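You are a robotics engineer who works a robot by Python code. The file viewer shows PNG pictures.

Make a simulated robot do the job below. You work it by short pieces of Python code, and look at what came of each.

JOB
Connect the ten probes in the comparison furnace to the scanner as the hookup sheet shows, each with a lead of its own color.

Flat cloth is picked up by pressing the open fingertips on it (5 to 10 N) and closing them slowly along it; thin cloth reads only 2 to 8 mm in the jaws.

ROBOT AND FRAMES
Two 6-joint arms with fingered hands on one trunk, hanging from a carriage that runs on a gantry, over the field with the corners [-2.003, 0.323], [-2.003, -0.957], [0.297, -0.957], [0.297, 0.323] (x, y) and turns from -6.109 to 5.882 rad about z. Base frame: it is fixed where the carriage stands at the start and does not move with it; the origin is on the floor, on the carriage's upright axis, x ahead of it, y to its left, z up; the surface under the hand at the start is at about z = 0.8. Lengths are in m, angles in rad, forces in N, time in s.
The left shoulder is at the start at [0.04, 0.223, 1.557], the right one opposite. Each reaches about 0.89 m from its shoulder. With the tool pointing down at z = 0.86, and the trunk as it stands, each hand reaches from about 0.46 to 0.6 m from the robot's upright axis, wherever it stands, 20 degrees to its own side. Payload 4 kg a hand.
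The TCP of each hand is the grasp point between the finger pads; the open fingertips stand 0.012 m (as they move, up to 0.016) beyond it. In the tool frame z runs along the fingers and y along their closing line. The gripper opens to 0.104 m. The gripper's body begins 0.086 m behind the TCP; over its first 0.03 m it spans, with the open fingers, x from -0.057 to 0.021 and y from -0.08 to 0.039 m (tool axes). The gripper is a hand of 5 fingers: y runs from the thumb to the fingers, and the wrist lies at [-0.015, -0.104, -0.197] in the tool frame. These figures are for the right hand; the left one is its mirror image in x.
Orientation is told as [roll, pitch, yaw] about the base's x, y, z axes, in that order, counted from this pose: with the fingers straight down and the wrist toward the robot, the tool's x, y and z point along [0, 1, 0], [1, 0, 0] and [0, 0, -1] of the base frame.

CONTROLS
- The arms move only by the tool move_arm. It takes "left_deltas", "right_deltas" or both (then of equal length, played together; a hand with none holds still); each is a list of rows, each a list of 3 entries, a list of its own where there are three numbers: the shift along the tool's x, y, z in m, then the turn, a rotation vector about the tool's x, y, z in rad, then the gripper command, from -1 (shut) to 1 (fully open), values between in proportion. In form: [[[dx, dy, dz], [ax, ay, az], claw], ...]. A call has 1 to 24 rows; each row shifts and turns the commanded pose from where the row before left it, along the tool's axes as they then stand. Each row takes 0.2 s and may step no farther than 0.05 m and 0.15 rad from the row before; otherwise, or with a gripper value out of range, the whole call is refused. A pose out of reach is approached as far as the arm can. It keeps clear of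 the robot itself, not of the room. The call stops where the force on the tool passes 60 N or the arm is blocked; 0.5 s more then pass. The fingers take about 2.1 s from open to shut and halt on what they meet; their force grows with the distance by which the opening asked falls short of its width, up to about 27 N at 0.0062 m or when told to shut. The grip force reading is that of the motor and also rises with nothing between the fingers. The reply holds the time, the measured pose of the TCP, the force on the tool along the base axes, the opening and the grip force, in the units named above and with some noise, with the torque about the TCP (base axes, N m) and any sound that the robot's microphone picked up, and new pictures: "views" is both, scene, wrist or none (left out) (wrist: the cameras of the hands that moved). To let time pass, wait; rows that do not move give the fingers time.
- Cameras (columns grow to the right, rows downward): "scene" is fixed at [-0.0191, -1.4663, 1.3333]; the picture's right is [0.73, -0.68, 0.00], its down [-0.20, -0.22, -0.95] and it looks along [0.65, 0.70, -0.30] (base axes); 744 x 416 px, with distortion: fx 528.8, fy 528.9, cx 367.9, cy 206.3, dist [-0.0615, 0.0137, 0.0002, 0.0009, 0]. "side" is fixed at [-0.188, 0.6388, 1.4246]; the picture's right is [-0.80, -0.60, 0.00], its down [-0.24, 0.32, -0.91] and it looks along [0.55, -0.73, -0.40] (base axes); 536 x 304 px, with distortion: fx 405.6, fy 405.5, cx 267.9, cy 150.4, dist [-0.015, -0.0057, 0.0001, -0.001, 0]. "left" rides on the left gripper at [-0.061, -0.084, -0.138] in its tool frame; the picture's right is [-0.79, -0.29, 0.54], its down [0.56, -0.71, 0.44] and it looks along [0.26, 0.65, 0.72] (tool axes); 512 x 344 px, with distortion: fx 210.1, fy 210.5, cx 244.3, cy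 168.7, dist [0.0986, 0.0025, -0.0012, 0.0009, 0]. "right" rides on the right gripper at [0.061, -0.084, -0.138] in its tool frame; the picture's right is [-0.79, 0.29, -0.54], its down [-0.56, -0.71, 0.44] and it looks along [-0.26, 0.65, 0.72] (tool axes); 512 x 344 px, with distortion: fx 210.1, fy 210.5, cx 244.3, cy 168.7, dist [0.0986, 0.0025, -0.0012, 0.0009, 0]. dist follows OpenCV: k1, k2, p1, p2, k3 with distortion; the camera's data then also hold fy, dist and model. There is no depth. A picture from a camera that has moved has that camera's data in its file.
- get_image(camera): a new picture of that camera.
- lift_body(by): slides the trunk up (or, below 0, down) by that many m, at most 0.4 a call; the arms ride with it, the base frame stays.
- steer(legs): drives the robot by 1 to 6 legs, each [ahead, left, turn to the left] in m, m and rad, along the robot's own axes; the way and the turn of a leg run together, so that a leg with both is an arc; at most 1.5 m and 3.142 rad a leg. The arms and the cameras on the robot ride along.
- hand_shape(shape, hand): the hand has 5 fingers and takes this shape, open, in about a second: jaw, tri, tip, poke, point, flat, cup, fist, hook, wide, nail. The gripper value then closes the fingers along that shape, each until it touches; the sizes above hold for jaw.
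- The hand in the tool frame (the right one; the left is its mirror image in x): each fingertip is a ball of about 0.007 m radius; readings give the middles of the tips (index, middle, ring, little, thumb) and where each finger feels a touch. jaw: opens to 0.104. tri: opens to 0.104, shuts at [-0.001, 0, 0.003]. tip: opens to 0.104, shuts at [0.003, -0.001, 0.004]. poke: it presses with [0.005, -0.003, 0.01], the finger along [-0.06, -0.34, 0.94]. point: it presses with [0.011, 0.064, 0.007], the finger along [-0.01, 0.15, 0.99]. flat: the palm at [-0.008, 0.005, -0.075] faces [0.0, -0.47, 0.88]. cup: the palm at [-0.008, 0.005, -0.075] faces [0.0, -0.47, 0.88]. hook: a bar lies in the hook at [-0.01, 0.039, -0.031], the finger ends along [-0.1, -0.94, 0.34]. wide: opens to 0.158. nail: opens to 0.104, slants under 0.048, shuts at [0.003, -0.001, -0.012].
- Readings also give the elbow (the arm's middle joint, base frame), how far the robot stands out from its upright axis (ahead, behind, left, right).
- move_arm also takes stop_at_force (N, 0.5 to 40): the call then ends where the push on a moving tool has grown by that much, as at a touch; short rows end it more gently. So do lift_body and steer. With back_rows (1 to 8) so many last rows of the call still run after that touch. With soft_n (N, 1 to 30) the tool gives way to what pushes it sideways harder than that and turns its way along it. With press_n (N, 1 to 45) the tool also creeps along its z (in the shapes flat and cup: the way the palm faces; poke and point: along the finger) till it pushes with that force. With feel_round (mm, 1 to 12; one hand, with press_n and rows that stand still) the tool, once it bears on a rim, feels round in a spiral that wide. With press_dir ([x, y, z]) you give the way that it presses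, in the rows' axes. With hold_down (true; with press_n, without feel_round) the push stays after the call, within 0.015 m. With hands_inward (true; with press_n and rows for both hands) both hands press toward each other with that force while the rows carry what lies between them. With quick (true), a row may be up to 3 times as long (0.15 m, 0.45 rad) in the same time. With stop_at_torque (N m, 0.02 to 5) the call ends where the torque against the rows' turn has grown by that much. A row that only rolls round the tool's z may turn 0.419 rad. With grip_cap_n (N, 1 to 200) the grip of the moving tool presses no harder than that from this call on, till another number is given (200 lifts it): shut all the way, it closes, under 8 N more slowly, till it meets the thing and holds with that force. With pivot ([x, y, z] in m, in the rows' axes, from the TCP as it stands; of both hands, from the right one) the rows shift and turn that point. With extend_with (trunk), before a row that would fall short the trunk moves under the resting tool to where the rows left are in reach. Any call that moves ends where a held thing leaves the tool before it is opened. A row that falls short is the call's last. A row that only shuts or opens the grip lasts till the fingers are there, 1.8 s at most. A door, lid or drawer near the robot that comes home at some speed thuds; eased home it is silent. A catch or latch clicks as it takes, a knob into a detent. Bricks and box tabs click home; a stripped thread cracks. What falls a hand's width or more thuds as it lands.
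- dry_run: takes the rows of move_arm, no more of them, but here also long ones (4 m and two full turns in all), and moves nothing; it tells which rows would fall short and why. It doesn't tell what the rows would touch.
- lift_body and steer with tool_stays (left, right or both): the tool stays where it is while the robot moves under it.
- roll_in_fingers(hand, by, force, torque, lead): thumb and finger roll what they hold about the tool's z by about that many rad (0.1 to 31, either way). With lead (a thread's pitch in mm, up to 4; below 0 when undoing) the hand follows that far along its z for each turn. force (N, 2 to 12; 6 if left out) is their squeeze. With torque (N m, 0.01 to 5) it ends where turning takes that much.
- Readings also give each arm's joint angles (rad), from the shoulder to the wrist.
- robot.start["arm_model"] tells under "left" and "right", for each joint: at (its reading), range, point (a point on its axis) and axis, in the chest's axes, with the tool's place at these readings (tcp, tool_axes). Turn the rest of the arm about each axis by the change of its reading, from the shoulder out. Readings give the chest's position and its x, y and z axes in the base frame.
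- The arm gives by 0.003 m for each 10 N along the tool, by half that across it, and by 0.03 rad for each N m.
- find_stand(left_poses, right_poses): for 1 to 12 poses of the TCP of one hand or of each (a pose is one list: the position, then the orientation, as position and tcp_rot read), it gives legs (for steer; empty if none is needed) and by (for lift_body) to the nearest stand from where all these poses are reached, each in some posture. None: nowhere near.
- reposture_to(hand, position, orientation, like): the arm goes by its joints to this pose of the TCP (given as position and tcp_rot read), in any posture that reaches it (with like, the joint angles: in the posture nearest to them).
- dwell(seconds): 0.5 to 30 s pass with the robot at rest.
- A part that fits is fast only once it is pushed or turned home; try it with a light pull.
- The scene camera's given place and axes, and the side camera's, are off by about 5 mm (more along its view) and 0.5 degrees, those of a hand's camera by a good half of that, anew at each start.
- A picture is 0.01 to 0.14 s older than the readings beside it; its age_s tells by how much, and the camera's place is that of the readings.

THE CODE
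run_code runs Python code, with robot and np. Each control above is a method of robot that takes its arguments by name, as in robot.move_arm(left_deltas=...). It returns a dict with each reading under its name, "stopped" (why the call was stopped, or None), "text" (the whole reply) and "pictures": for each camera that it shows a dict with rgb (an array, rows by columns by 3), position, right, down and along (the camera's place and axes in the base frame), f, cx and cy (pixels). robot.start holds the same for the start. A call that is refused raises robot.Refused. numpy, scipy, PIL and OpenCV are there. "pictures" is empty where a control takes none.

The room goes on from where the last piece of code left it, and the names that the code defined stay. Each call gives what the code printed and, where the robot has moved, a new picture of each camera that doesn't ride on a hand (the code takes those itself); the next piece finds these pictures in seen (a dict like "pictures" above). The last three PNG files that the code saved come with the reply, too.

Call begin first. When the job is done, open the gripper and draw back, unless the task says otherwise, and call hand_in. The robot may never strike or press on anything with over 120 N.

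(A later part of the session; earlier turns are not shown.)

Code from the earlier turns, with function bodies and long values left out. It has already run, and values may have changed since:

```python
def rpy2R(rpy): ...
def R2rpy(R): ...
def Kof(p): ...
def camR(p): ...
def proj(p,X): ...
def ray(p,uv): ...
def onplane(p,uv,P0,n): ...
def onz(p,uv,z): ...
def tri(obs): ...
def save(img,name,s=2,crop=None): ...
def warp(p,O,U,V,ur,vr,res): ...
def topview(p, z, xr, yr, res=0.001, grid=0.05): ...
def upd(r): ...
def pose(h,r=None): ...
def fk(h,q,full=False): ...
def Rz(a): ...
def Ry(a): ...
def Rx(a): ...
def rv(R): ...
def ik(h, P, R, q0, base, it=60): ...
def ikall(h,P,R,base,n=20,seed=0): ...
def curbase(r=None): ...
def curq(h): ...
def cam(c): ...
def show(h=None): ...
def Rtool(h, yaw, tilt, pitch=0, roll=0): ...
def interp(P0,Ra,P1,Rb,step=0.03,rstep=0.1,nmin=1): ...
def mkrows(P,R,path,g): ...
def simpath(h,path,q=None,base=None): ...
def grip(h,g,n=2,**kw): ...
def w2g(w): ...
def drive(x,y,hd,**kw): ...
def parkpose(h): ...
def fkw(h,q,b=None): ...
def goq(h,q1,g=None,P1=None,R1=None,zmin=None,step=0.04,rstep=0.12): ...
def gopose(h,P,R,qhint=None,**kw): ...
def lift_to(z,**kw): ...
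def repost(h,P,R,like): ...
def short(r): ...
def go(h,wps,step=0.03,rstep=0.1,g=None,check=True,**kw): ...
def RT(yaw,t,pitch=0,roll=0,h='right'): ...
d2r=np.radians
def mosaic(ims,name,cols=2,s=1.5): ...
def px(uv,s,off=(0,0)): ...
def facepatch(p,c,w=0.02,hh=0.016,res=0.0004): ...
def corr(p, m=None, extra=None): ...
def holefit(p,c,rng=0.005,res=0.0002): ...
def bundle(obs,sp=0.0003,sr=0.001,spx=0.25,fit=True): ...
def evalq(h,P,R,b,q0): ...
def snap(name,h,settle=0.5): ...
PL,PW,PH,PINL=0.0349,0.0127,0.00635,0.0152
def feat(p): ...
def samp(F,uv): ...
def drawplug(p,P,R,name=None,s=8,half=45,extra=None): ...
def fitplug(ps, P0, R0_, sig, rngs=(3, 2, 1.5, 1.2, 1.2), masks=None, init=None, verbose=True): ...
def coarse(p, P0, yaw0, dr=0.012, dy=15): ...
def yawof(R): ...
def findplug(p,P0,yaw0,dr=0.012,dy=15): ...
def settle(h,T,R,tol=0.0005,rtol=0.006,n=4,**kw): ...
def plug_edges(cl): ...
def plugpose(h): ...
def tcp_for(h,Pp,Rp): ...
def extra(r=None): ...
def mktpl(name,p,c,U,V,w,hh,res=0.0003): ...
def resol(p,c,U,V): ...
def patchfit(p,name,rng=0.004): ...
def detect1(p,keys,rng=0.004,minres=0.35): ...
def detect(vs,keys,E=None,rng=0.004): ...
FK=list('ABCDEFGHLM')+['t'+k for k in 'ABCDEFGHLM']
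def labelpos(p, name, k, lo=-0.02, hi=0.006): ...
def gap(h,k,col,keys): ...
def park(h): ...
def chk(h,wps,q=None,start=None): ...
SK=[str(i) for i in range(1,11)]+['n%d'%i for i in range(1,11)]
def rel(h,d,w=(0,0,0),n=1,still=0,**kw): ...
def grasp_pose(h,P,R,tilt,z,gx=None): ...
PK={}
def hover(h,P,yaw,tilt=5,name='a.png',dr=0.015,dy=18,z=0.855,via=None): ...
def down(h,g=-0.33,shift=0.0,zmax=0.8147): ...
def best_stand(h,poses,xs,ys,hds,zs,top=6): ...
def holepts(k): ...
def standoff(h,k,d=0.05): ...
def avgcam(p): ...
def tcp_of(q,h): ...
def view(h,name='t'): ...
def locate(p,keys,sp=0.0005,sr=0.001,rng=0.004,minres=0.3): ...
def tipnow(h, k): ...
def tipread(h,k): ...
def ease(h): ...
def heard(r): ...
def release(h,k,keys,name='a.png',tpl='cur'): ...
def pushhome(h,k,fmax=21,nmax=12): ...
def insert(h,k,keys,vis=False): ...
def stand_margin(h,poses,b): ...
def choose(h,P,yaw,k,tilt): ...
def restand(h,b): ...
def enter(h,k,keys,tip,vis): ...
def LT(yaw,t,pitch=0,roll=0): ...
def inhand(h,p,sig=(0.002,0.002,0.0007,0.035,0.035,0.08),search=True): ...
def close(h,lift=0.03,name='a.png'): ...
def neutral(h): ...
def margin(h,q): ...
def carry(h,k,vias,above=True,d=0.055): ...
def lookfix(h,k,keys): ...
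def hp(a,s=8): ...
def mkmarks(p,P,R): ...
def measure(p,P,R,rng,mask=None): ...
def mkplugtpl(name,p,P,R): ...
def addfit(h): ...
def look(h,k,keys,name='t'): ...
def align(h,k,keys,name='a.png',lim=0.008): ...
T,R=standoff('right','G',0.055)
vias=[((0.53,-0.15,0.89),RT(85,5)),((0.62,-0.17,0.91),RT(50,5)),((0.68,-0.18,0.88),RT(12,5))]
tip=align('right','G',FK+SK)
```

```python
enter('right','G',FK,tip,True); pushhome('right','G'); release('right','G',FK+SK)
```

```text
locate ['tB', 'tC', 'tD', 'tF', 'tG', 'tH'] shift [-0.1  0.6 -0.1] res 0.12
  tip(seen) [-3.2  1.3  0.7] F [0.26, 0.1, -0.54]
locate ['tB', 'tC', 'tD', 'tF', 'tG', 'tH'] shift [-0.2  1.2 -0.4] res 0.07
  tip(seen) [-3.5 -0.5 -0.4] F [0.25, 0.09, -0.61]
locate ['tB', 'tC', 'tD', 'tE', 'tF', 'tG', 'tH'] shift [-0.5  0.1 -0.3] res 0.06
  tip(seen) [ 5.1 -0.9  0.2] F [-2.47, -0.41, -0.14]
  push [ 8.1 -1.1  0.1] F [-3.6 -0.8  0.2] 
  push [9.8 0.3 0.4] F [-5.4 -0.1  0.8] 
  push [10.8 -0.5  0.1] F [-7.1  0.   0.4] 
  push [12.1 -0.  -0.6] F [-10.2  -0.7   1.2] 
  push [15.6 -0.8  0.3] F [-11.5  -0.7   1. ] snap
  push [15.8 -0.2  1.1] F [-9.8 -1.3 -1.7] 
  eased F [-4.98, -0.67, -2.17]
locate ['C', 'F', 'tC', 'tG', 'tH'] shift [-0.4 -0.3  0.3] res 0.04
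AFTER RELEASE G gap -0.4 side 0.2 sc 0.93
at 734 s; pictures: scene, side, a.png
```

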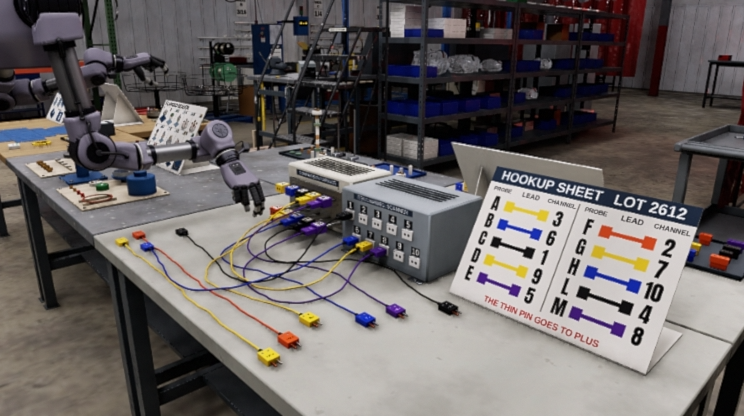

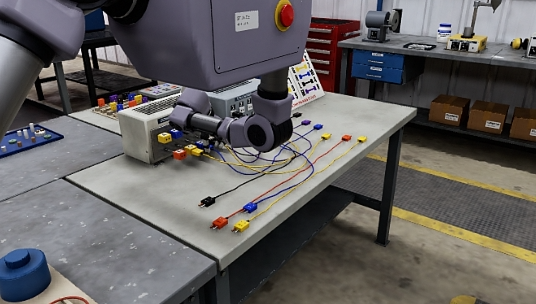

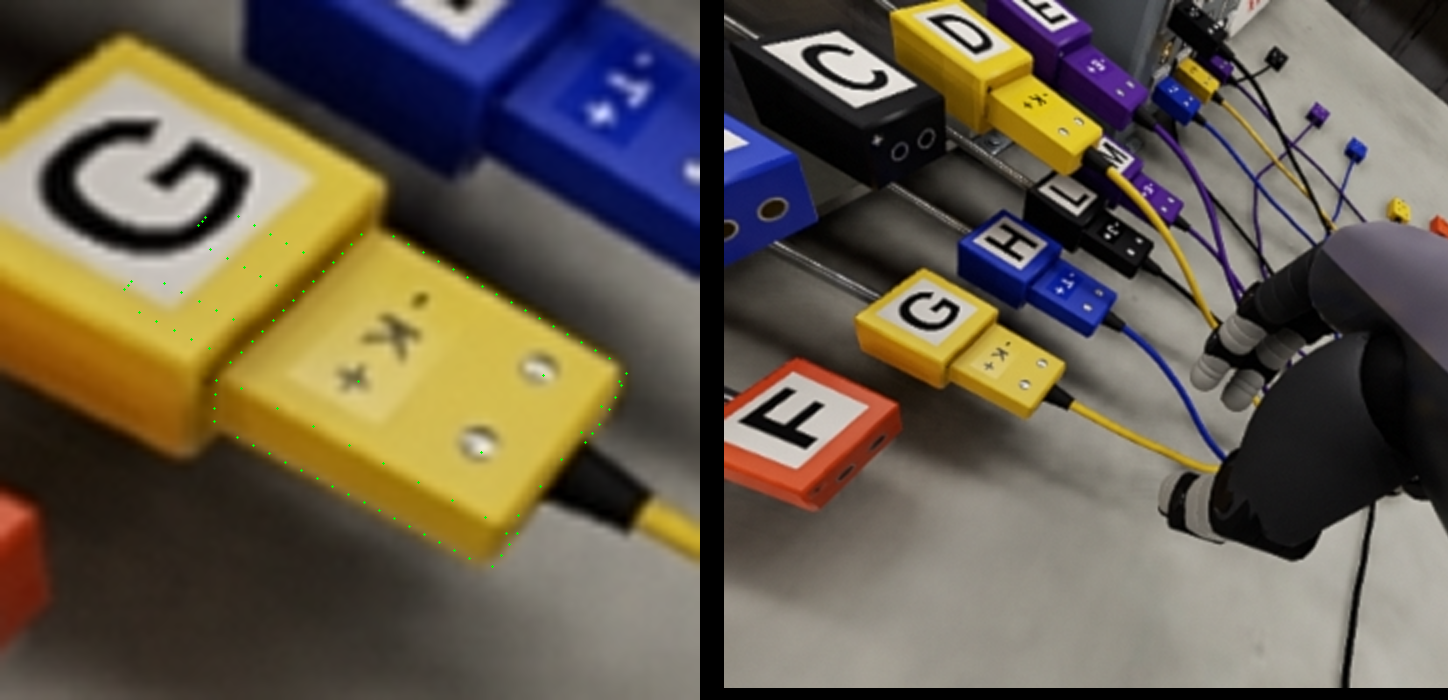

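```python
b=choose('right',(0.565,-0.075),88,'C',5); print(b)
chk('right',[((0.69,-0.22,0.93),RT(5,5)),((0.63,-0.16,0.93),RT(50,5)),((0.565,-0.09,0.885),RT(88,5)),((0.565,-0.075,0.812),RT(88,5))])
```

```text
now 0.10 best (np.float64(0.28251585038296545), (0.27, 0.25, 0, 1.38))
(0.27, 0.25, 0, 1.38)
[ 0.69 -0.22  0.93] [-0.01 -0.01  1.72 -0.64 -1.56  1.47] err 0.0000 marg 0.24 j6 1.50
[ 0.63 -0.16  0.93] [-0.36 -0.06  2.08 -0.41 -1.17  0.75] err 0.0000 marg 0.19 j6 1.17
[ 0.565 -0.09   0.885] [-0.58 -0.08  2.15  0.02 -0.93 -0.01] err 0.0000 marg 0.17 j6 0.93
[ 0.565 -0.075  0.812] [-0.54 -0.11  1.89  0.   -0.71 -0.02] err 0.0000 marg 0.14 j6 0.71
at 734 s; pictures: none, as the robot has not moved
```

```python
go('right',[((0.69,-0.22,0.93),RT(5,5)),((0.65,-0.17,0.93),RT(40,5))])
restand('right',(0.27,0.24,0,1.40))
chk('right',[((0.565,-0.09,0.885),RT(88,5)),((0.565,-0.075,0.812),RT(88,5)),((0.63,-0.14,0.93),RT(50,5)),((0.70,-0.2,0.92),RT(10,5)),((0.82,-0.264,0.911),RT(0,5))])
hover('right',(0.565,-0.055),88,5,via=[((0.60,-0.12,0.91),RT(70,5))])
show('right')
```

```text
stand [ 0.2702  0.2435 -0.002   1.4017] [ 0.6517 -0.1685  0.9306]
[ 0.565 -0.09   0.885] [-0.64  0.4   2.15  0.21 -0.84  0.33] err 0.0000 marg 0.36 j6 0.84
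[ 0.565 -0.075  0.812] [-0.55  0.23  1.92  0.2  -0.71  0.14] err 0.0000 marg 0.41 j6 0.71
[ 0.63 -0.14  0.93] [-0.37  0.29  2.11 -0.17 -1.23  0.92] err 0.0000 marg 0.41 j6 0.73
[ 0.7  -0.2   0.92] [ 0.01  0.22  1.7  -0.41 -1.52  1.42] err 0.0000 marg 0.43 j6 1.25
[ 0.82  -0.264  0.911] [ 0.47  0.24  1.02 -0.43 -1.37  1.56] err 0.0000 marg 0.47 j6 1.37
fit d mm [-0.04  0.38 -0.  ] deg [-0.   0.  -0.1] med px 0.23 inl 0.84
plug [ 0.5647 -0.052   0.8063] yaw 87.9 score 0.79
right P [0.5652, -0.0898, 0.8545] rpy [0.088, -0.001, -0.039] F [0.0, 0.4, 0.7] w 0.0459 gf 0.0 q [-0.602, 0.337, 0.0, 2.059, 0.213, -0.787, 0.251]
base [ 0.2702  0.2435 -0.002   1.4016] t 743.2
at 743 s; pictures: scene, side, a.png
```

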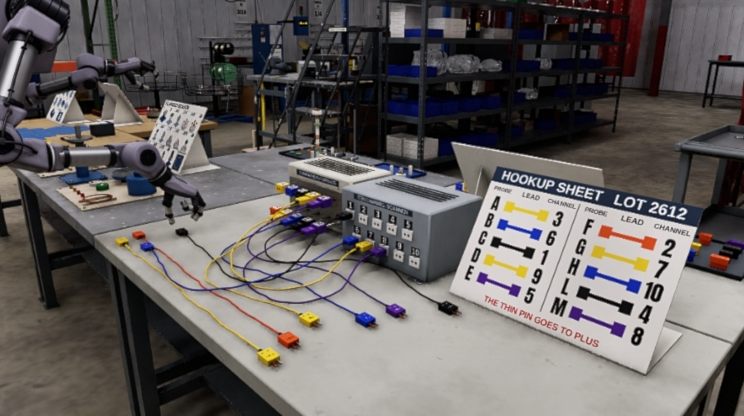

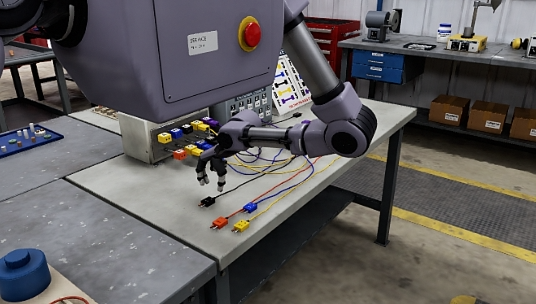

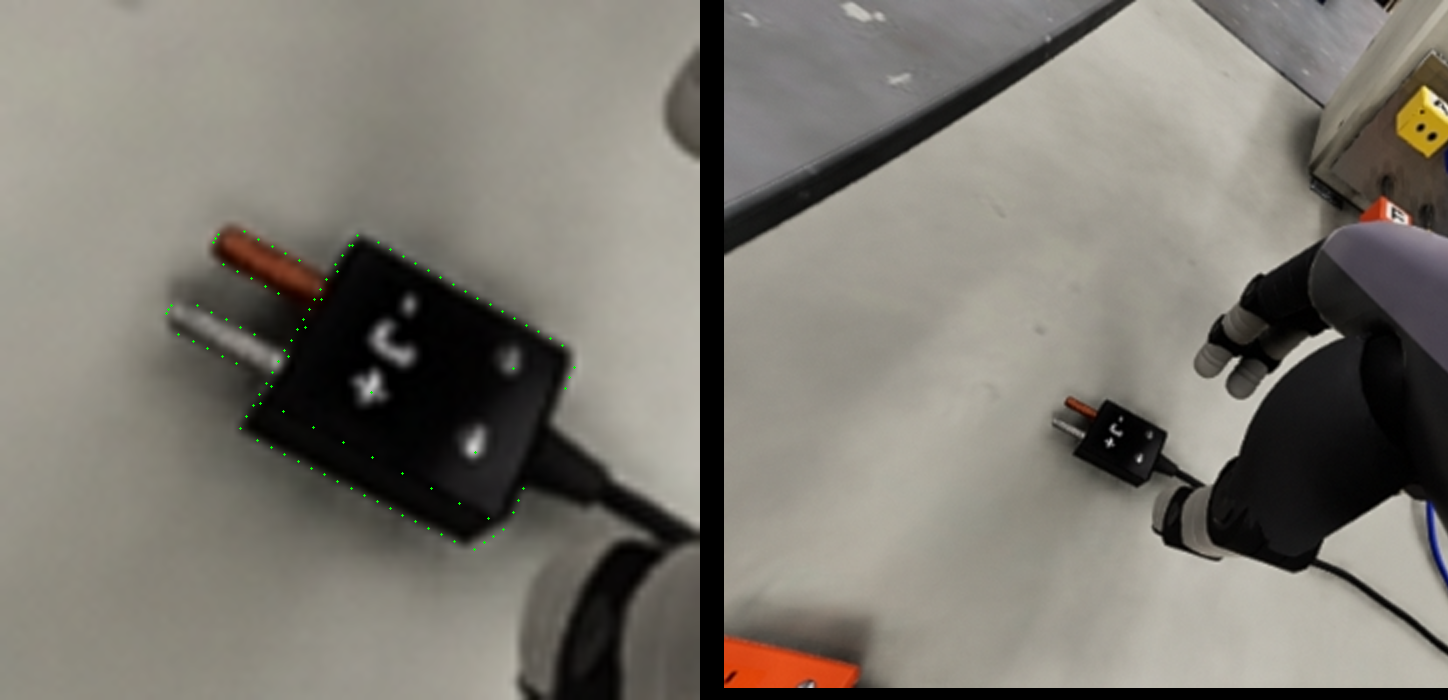

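```python
down('right'); close('right',name='b.png')
vias=[((0.575,-0.09,0.89),RT(80,5)),((0.64,-0.14,0.92),RT(50,5)),((0.70,-0.19,0.92),RT(12,5))]
carry('right','C',vias,above=False,d=0.055)
tip=align('right','C',FK+SK)
```

```text
fit d mm [-2.01 -0.02 -0.  ] deg [-0.   0.   3.3] med px 0.22 inl 0.73
plug [ 0.5644 -0.052   0.8063] yaw 88.2 score 0.38
STOPPED: stopped in row 8 (right hand): the force on the tool changed by as much as was asked; the commanded pose now lies on the row's line, as far along as the tool got
down z 0.8138 F [-0.24, 0.36, 1.94] touch [None, [-0.0144, 0.0224, 0.0121], None, None, None]
fit d mm [-0.38  1.05 -0.  ] deg [-0.  -0.  -2.6] med px 0.25 inl 0.73
plug [ 0.5642 -0.0514  0.8063] yaw 88.6 score 0.31
plug in tool [19.6 -1.   9.1]
closed w 0.0176 gf 26.9 z 0.8121 F [-0.06, 0.56, 0.84] touch [[0.0075, 0.012, 0.0048], [-0.0103, 0.0121, 0.0039], None, None, [0.0004, -0.0128, 0.0024]]
fit d mm [-0.68  0.38 -0.01] deg [ 0.1  0.  -0.9] med px 0.29 inl 0.72
tips in tool mm [34.91 -0.42  9.59] copper a* 23
fit d mm [-0.01  0.31 -0.15] deg [0.1 0.1 0.1] med px 0.15 inl 0.95
tips in tool mm [34.88 -0.41  9.78] copper a* 23
F [-0.06, -0.21, -0.01] w 0.0175
locate ['tC', 'tD', 'tE', 'tF', 'tG', 'tH'] shift [-0.5 -0.1 -0.6] res 0.07
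fit d mm [ 0.16  0.4  -0.12] deg [-0.4  0.  -0.3] med px 0.30 inl 0.75
tips in tool mm [35.05 -0.26  9.75] copper a* 24
tip-hole mm [-56.6    0.93  -0.26] deg [-0.2  0.   0.1] F [-0.01, -0.19, -0.27] dev 0.2
locate ['tB', 'tC', 'tD', 'tE', 'tF', 'tG', 'tH'] shift [-0.7  0.5 -0.2] res 0.11
fit d mm [ 0.15  0.5  -0.05] deg [0.2 0.1 0.5] med px 0.32 inl 0.70
tips in tool mm [35.05 -0.82  9.71] copper a* 23
tip-hole mm [-28.52   0.72  -1.22] deg [-0.2  0.1  0.1] F [-0.15, -0.21, -0.29] dev 0.4
at 761 s; pictures: scene, side, b.png, a.png
```

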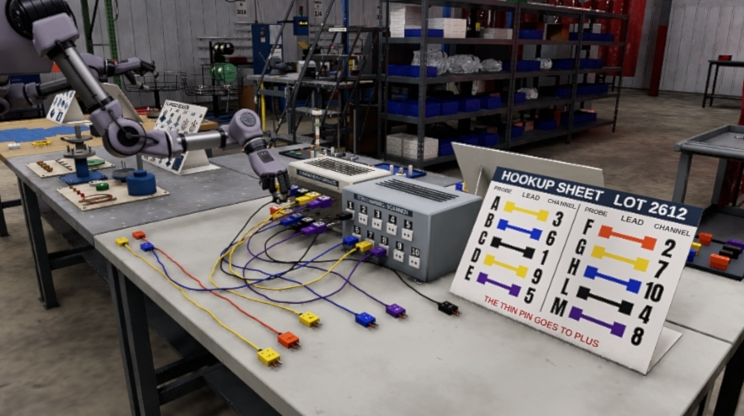

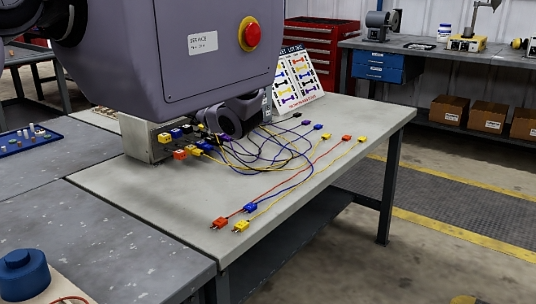

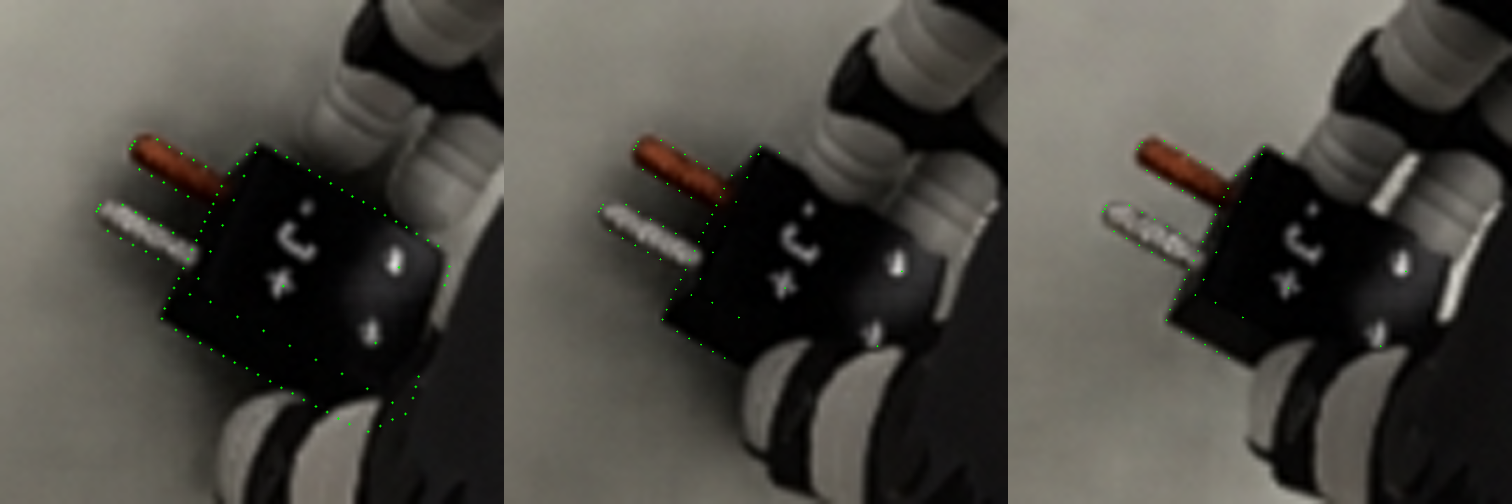

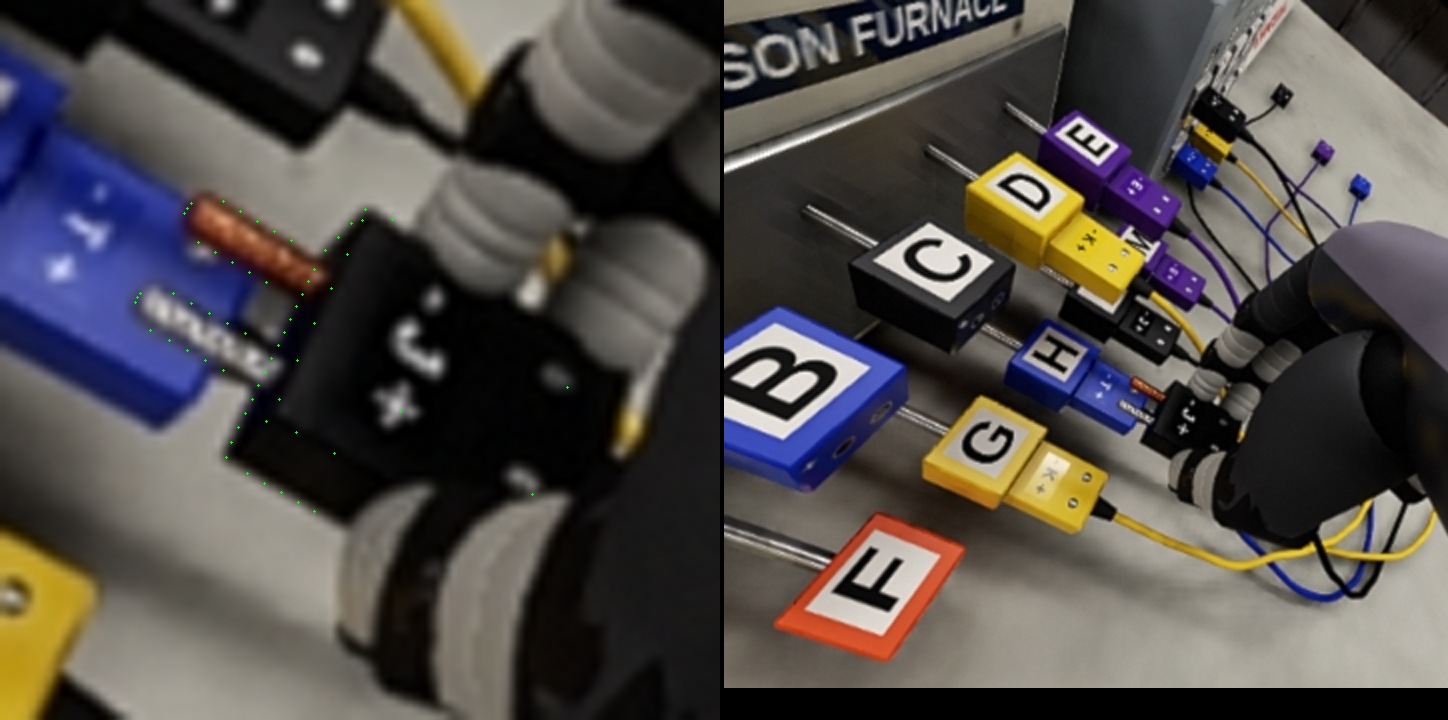

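```python
enter('right','C',FK,tip,True); pushhome('right','C'); release('right','C',FK+SK)
```

```text
locate ['tB', 'tC', 'tD', 'tE', 'tG'] shift [-0.4  0.1 -0.3] res 0.06
  tip(seen) [-3.7 -0.8 -0.7] F [-0.22, 0.4, -0.25]
locate ['tB', 'tC', 'tD', 'tE', 'tG'] shift [ 0.9 -0.1 -0.2] res 0.1
  tip(seen) [-3.1 -0.   0.2] F [-0.34, 0.12, -0.24]
locate ['tB', 'tC', 'tD', 'tE', 'tG'] shift [-0.3  0.7 -0.9] res 0.06
  tip(seen) [ 5.3 -0.7 -0.4] F [-3.55, 0.22, 0.08]
  push [ 8.6  0.3 -0.5] F [-2.7 -0.4 -0.5] 
  push [10.6 -0.1  0.3] F [-6.1 -0.8 -0.2] 
  push [12.1 -1.7  0.3] F [-9.5  0.   1.1] 
  push [12.  -0.8  0.4] F [-11.7  -0.8   1.3] 
  push [16.4 -1.3  0.9] F [-10.5  -1.    0.2] snap
  push [16.7 -1.3  0.5] F [-13.6   0.8   1.5] 
  eased F [-3.29, -0.15, -0.62]
locate ['tC', 'tD', 'tE', 'tF', 'tG'] shift [ 0.5 -0.3 -0.1] res 0.05
AFTER RELEASE C gap -0.2 side 0.2 sc 0.87
at 783 s; pictures: scene, side, a.png
```

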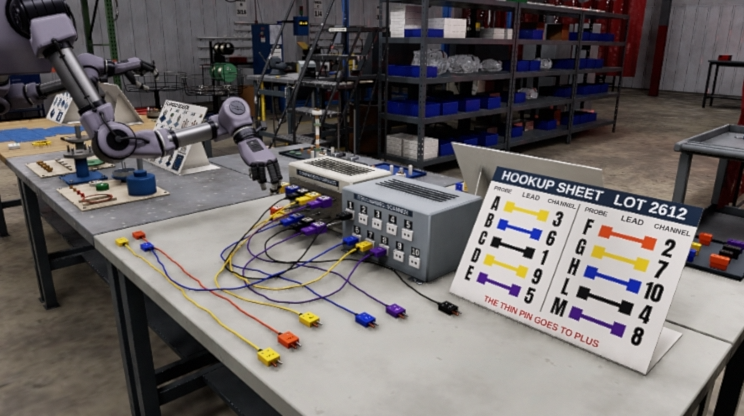

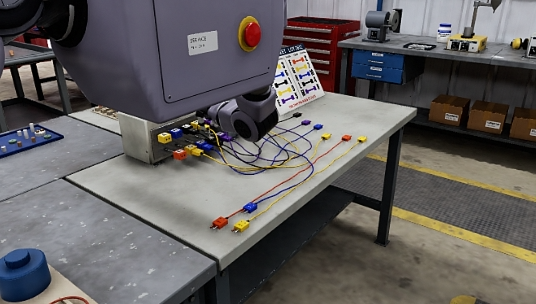

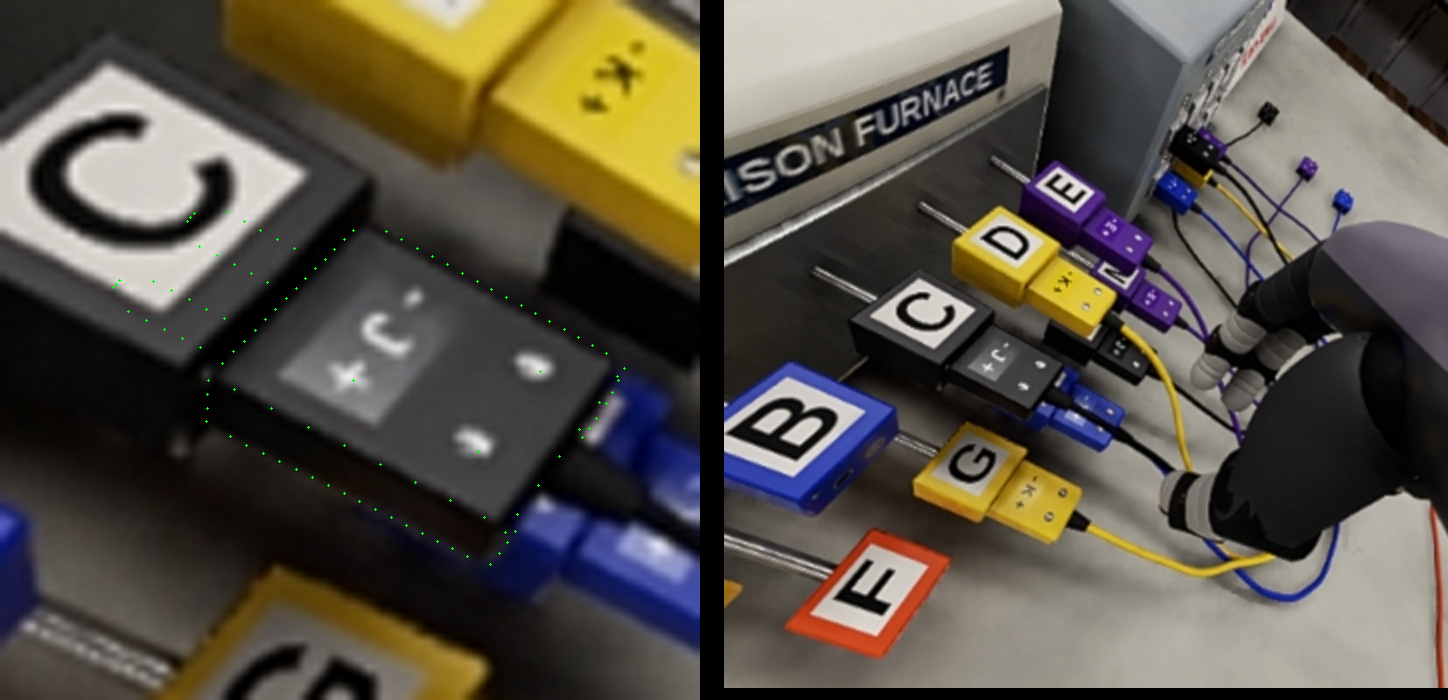

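```python
go('right',[((0.71,-0.25,0.96),RT(3,5)),((0.66,-0.14,0.94),RT(45,5))])
b=choose('right',(0.462,-0.02),90,'F',5); print(b)
```

```text
now 0.20 best (np.float64(0.2541398144598408), (0.27, 0.25, 0, 1.42))
None
at 785 s; pictures: scene, side
```

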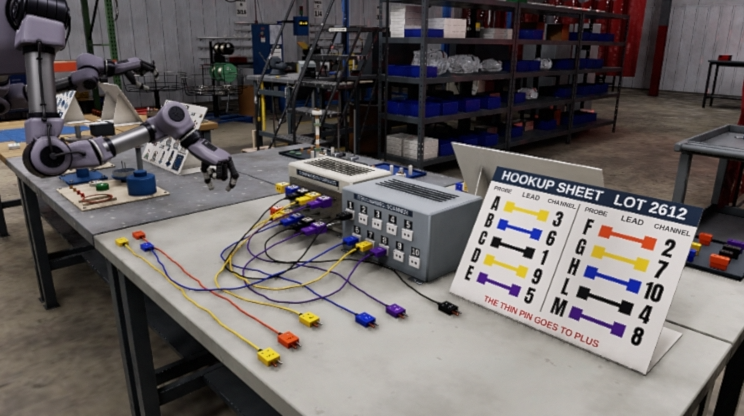

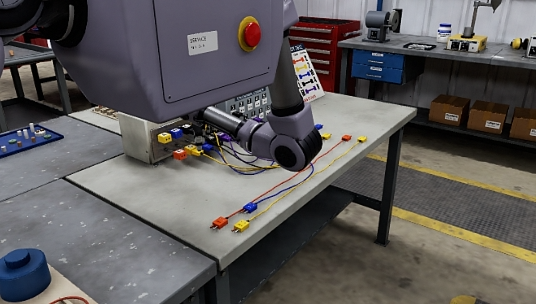

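```python
lift_to(1.42,tool_stays='right')
chk('right',[((0.56,-0.09,0.91),RT(70,5)),((0.462,-0.035,0.885),RT(90,5)),((0.462,-0.02,0.812),RT(90,5))])
hover('right',(0.462,0.0),90,5,via=[((0.56,-0.09,0.91),RT(70,5))])
show('right')
```

```text
[ 0.56 -0.09  0.91] [-0.63  0.24  2.18 -0.08 -0.93  0.6 ] err 0.0000 marg 0.34 j6 0.93
[ 0.462 -0.035  0.885] [-0.91  0.14  2.24  0.12 -0.68  0.11] err 0.0000 marg 0.25 j6 0.68
[ 0.462 -0.02   0.812] [-0.8   0.04  1.99  0.15 -0.54 -0.03] err 0.0000 marg 0.27 j6 0.54
fit d mm [ 0.3   0.19 -0.  ] deg [-0.   0.   0.2] med px 0.16 inl 0.95
plug [0.4618 0.0073 0.8063] yaw 90.2 score 0.80
right P [0.4619, -0.0344, 0.8554] rpy [0.088, -0.001, 0.007] F [0.2, 0.4, -0.2] w 0.0484 gf 0.0 q [-0.864, 0.119, 0.0, 2.143, 0.14, -0.627, 0.051]
base [ 0.2702  0.2435 -0.002   1.4176] t 789.5
at 789 s; pictures: scene, side, a.png
```

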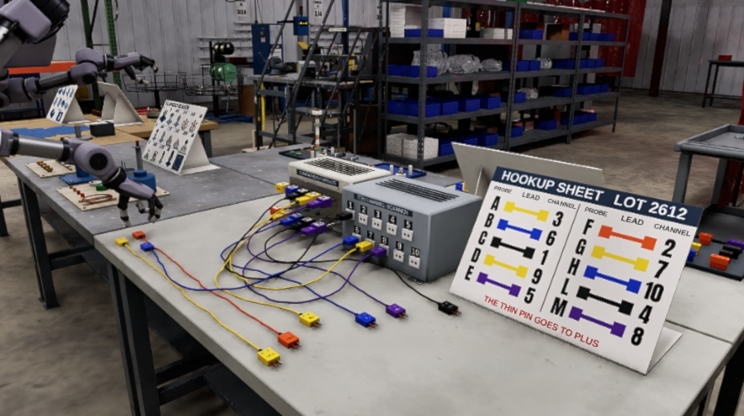

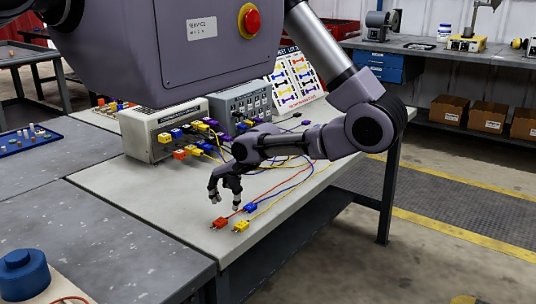

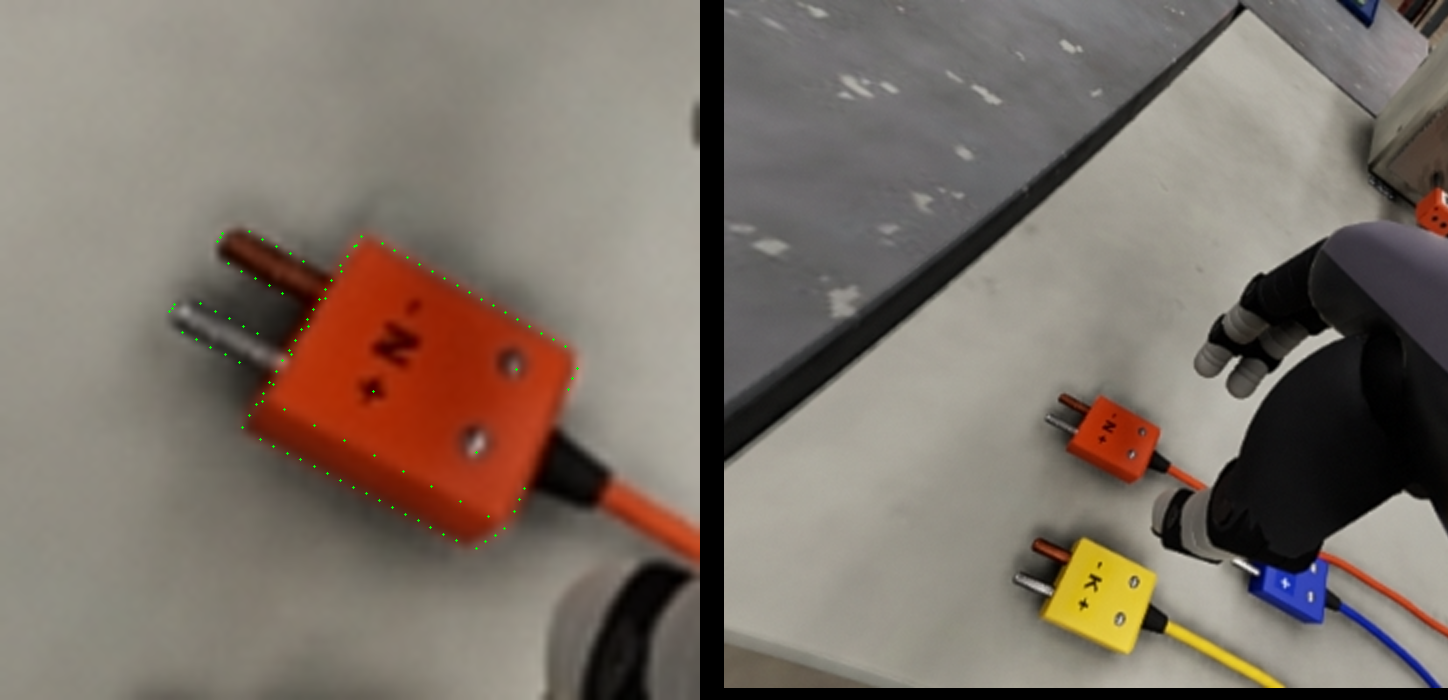

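```python
p=view('right'); Py,Ry_=findplug(p,(0.408,-0.018),d2r(90),0.012,12)
gap=PK['right'][0][0]-Py[0]-2*PW; print('gap',gap)
assert gap>0.024
down('right'); close('right',name='b.png')
```

```text
fit d mm [-0.13  0.3  -0.  ] deg [-0.   0.   0.2] med px 0.25 inl 0.65
plug [ 0.4067 -0.0171  0.8063] yaw 90.2 score 0.80
gap 0.0297008178142276
fit d mm [ 0.49  0.42 -0.  ] deg [ 0.  -0.   0.3] med px 0.19 inl 0.72
plug [0.4612 0.0068 0.8063] yaw 90.5 score 0.53
STOPPED: stopped in row 8 (right hand): the force on the tool changed by as much as was asked; the commanded pose now lies on the row's line, as far along as the tool got
down z 0.8129 F [-0.13, 0.47, 1.11] touch None
fit d mm [ 0.17  0.09 -0.  ] deg [ 0.   0.  -0.2] med px 0.24 inl 0.79
plug [0.4622 0.006  0.8063] yaw 90.3 score 0.60
plug in tool [20.1  0.   8.3]
closed w 0.0184 gf 26.9 z 0.8127 F [-0.05, 0.39, 0.17] touch [[0.0082, 0.0121, 0.004], [-0.0107, 0.013, 0.0047], None, None, [-0.0013, -0.0127, 0.0029]]
fit d mm [-0.62  0.3  -0.02] deg [0.1 0.1 0.6] med px 0.26 inl 0.74
tips in tool mm [34.8  -0.46  9.56] copper a* 22
fit d mm [ 0.18 -0.15 -0.15] deg [ 0.1  0.6 -1.8] med px 0.14 inl 0.83
tips in tool mm [34.92  1.05 10.09] copper a* 21
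F [-0.07, -0.05, -0.56] w 0.018
at 800 s; pictures: scene, side, b.png
```

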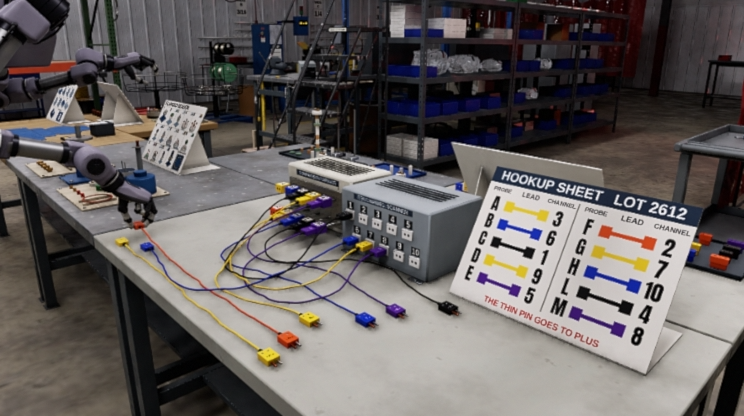

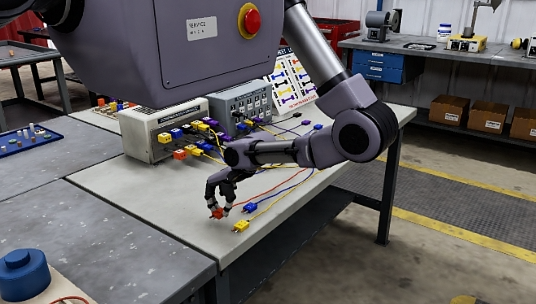

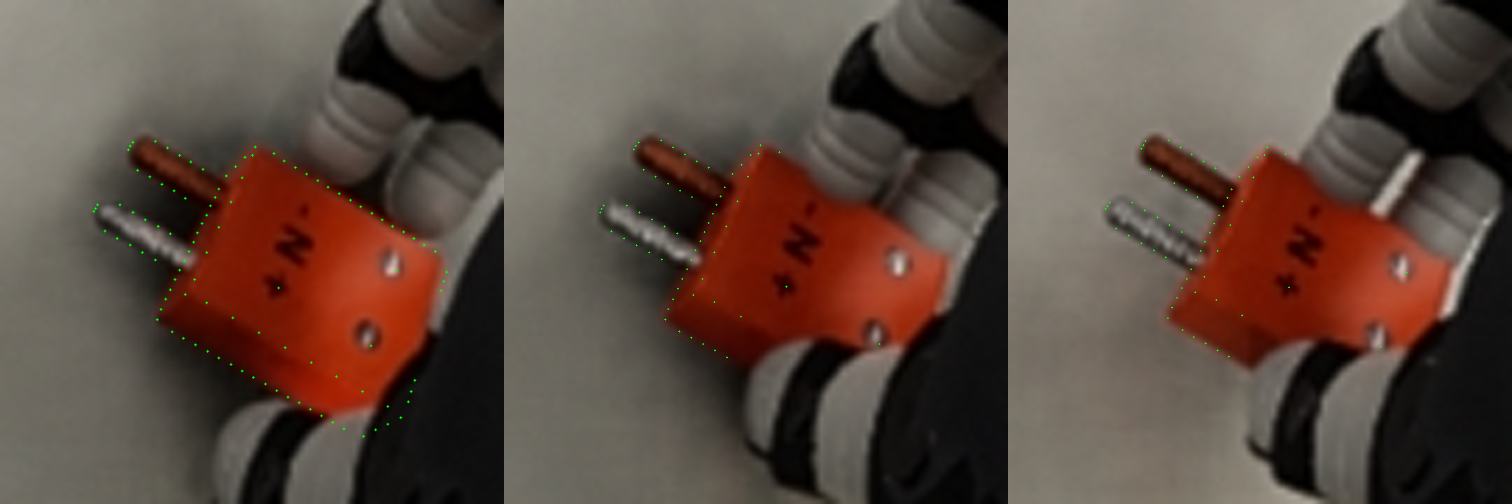

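```python
vias=[((0.50,-0.04,0.88),RT(85,5)),((0.60,-0.08,0.89),RT(50,5)),((0.68,-0.11,0.87),RT(12,5))]
T,R=standoff('right','F',0.05)
chk('right',vias+[(T+[0,0.05,0.003],R),(T,R),(T+[0.07,0,0],R)])
carry('right','F',vias,above=False,d=0.05)
tip=align('right','F',FK+SK)
```

```text
[ 0.5  -0.04  0.88] [-0.78  0.11  2.19  0.05 -0.75  0.19] err 0.0000 marg 0.31 j6 0.67
[ 0.6  -0.08  0.89] [-0.44 -0.    2.   -0.4  -1.03  0.84] err 0.0000 marg 0.25 j6 0.77
[ 0.68 -0.11  0.87] [-0.06 -0.04  1.59 -0.67 -1.34  1.48] err 0.0000 marg 0.20 j6 1.05
[ 0.711  -0.1389  0.854 ] [ 0.08  0.01  1.38 -0.65 -1.38  1.68] err 0.0000 marg 0.22 j6 1.35
[ 0.711  -0.1889  0.851 ] [ 0.08  0.12  1.35 -0.54 -1.35  1.67] err 0.0000 marg 0.30 j6 1.35
[ 0.781  -0.1889  0.851 ] [ 0.31  0.11  1.05 -0.57 -1.27  1.69] err 0.0000 marg 0.36 j6 1.27
locate ['B', 'F', 'tF', 'tG', 'tH'] shift [ 0.4  0.7 -0.2] res 0.11
fit d mm [ 0.23  0.04 -0.11] deg [ 0.1  0.5 -2. ] med px 0.11 inl 0.91
tips in tool mm [34.98  0.95  9.96] copper a* 21
tip-hole mm [-50.64  -0.26  -1.31] deg [ 0.  -0.1 -0.3] F [0.08, -0.03, -0.25] dev 0.1
locate ['A', 'B', 'tF', 'tG', 'tH'] shift [-0.6  0.2 -0.4] res 0.24
fit d mm [ 0.23 -0.02 -0.14] deg [-0.1  0.6 -1.8] med px 0.13 inl 0.80
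tips in tool mm [34.97  0.93 10.05] copper a* 21
tip-hole mm [-29.39   0.47  -0.42] deg [-0.  -0.1 -0.3] F [0.11, 0.3, 0.01] dev 0.1
at 809 s; pictures: scene, side, a.png
```

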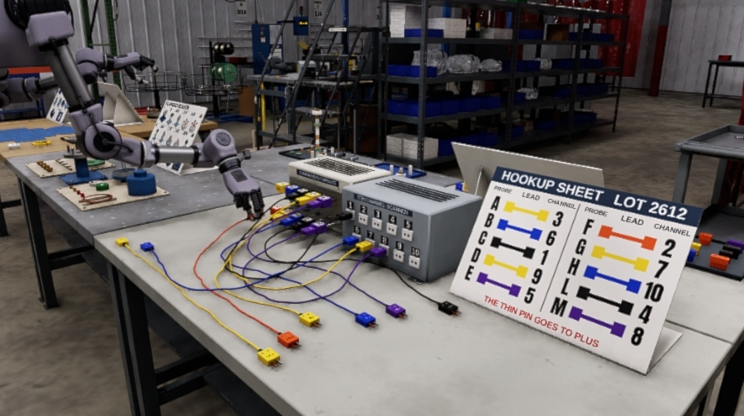

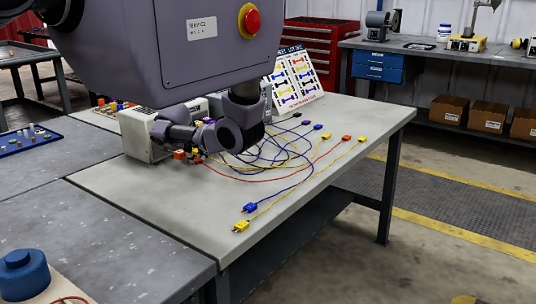

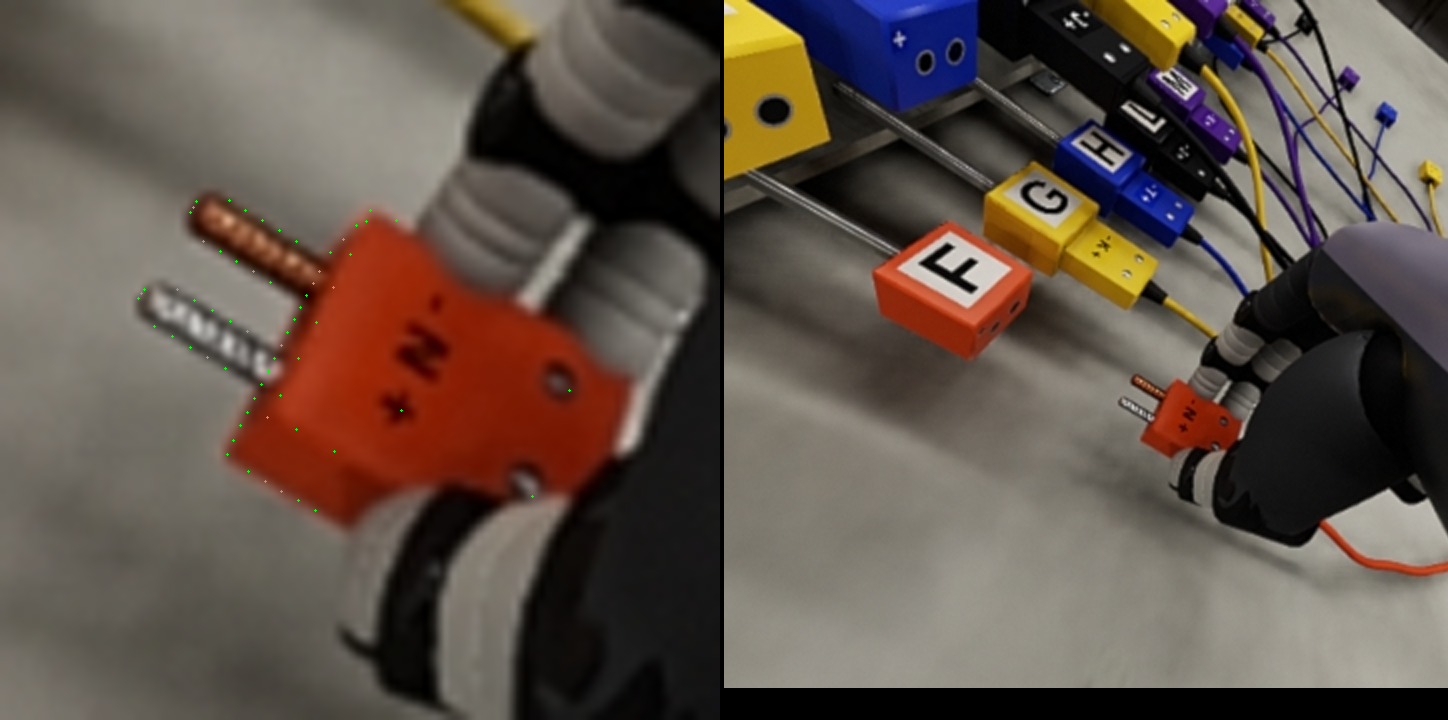

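```python
enter('right','F',FK,tip,True); pushhome('right','F'); release('right','F',FK+SK)
```

```text
locate ['A', 'tB', 'tC', 'tF', 'tG'] shift [ 0.5 -0.4 -0.2] res 0.15
  tip(seen) [-4.9  0.4  0.3] F [0.03, 0.05, -0.41]
locate ['A', 'tB', 'tC', 'tF', 'tG'] shift [ 0.2  0.1 -0.3] res 0.16
  tip(seen) [ 4.5  0.3 -0.4] F [-2.87, -1.04, 0.16]
  push [ 7.5  0.8 -1.3] F [-3.1 -0.4 -0.1] 
  push [10.5 -1.6  0.8] F [-4.7 -1.3  0.1] 
  push [11.1 -0.3 -0.8] F [-9.2  0.2  2.2] 
  push [13.8  0.   0.1] F [-10.3  -0.1   2. ] 
  push [13.3 -0.6 -0.9] F [-13.2  -0.3   2. ] 
  push [16.3  0.   0.9] F [-9.8 -1.5 -0.8] snap
  push [16.7 -0.1  0.6] F [-13.  -1.   0.] 
  eased F [-3.77, -1.55, -3.68]
locate ['B', 'tB', 'tC', 'tF', 'tG'] shift [-0.1  0.  -0.2] res 0.06
AFTER RELEASE F gap -0.4 side 0.2 sc 0.83
at 831 s; pictures: scene, side, a.png
```

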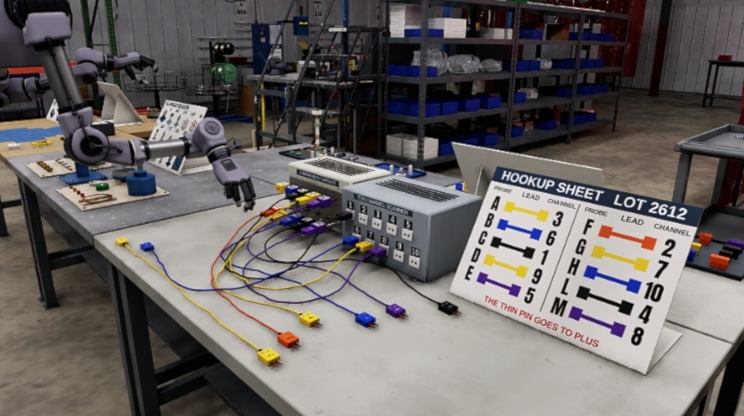

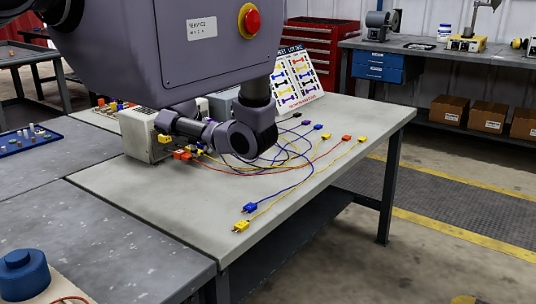

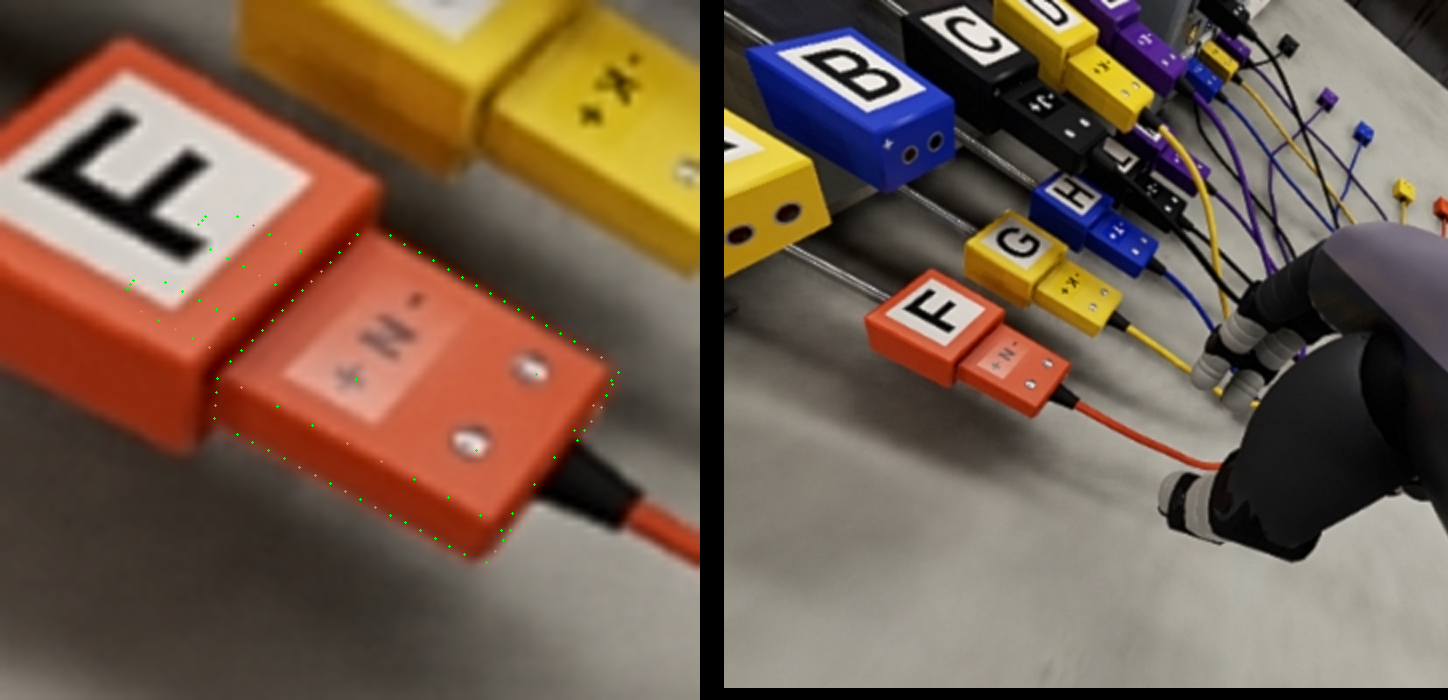

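```python
go('right',[((0.69,-0.18,0.92),RT(5,5)),((0.63,-0.12,0.92),RT(45,5))])
b=choose('right',(0.447,-0.115),88,'B',5); print(b)
restand('right',b)
chk('right',[((0.54,-0.12,0.90),RT(70,5)),((0.447,-0.13,0.885),RT(88,5)),((0.447,-0.115,0.812),RT(88,5))])
hover('right',(0.447,-0.093),88,5,via=[((0.54,-0.12,0.90),RT(70,5))])
show('right')
```

```text
now 0.11 best (np.float64(0.21196175873334122), (0.27, 0.15, 0, 1.42))
(0.27, 0.15, 0, 1.42)
stand [ 0.2688  0.1731 -0.      1.4188] [ 0.6277 -0.1198  0.9201]
[ 0.54 -0.12  0.9 ] [-0.66  0.02  2.18 -0.17 -0.9   0.46] err 0.0000 marg 0.10 j6 0.90
[ 0.447 -0.13   0.885] [-0.97  0.26  2.21  0.06 -0.58  0.29] err 0.0000 marg 0.18 j6 0.58
[ 0.447 -0.115  0.812] [-0.84  0.12  1.97  0.13 -0.48  0.09] err 0.0000 marg 0.21 j6 0.48
fit d mm [ 0.08  0.61 -0.  ] deg [-0.   0.  -1.1] med px 0.22 inl 0.76
plug [ 0.4448 -0.0989  0.8063] yaw 89.9 score 0.82
right P [0.4458, -0.1273, 0.8552] rpy [0.087, -0.005, -0.034] F [-0.7, -0.3, 0.0] w 0.0469 gf 0.0 q [-0.93, 0.229, 0.0, 2.112, 0.093, -0.518, 0.227]
base [ 0.2688  0.173  -0.      1.4188] t 838.2
at 838 s; pictures: scene, side, a.png
```

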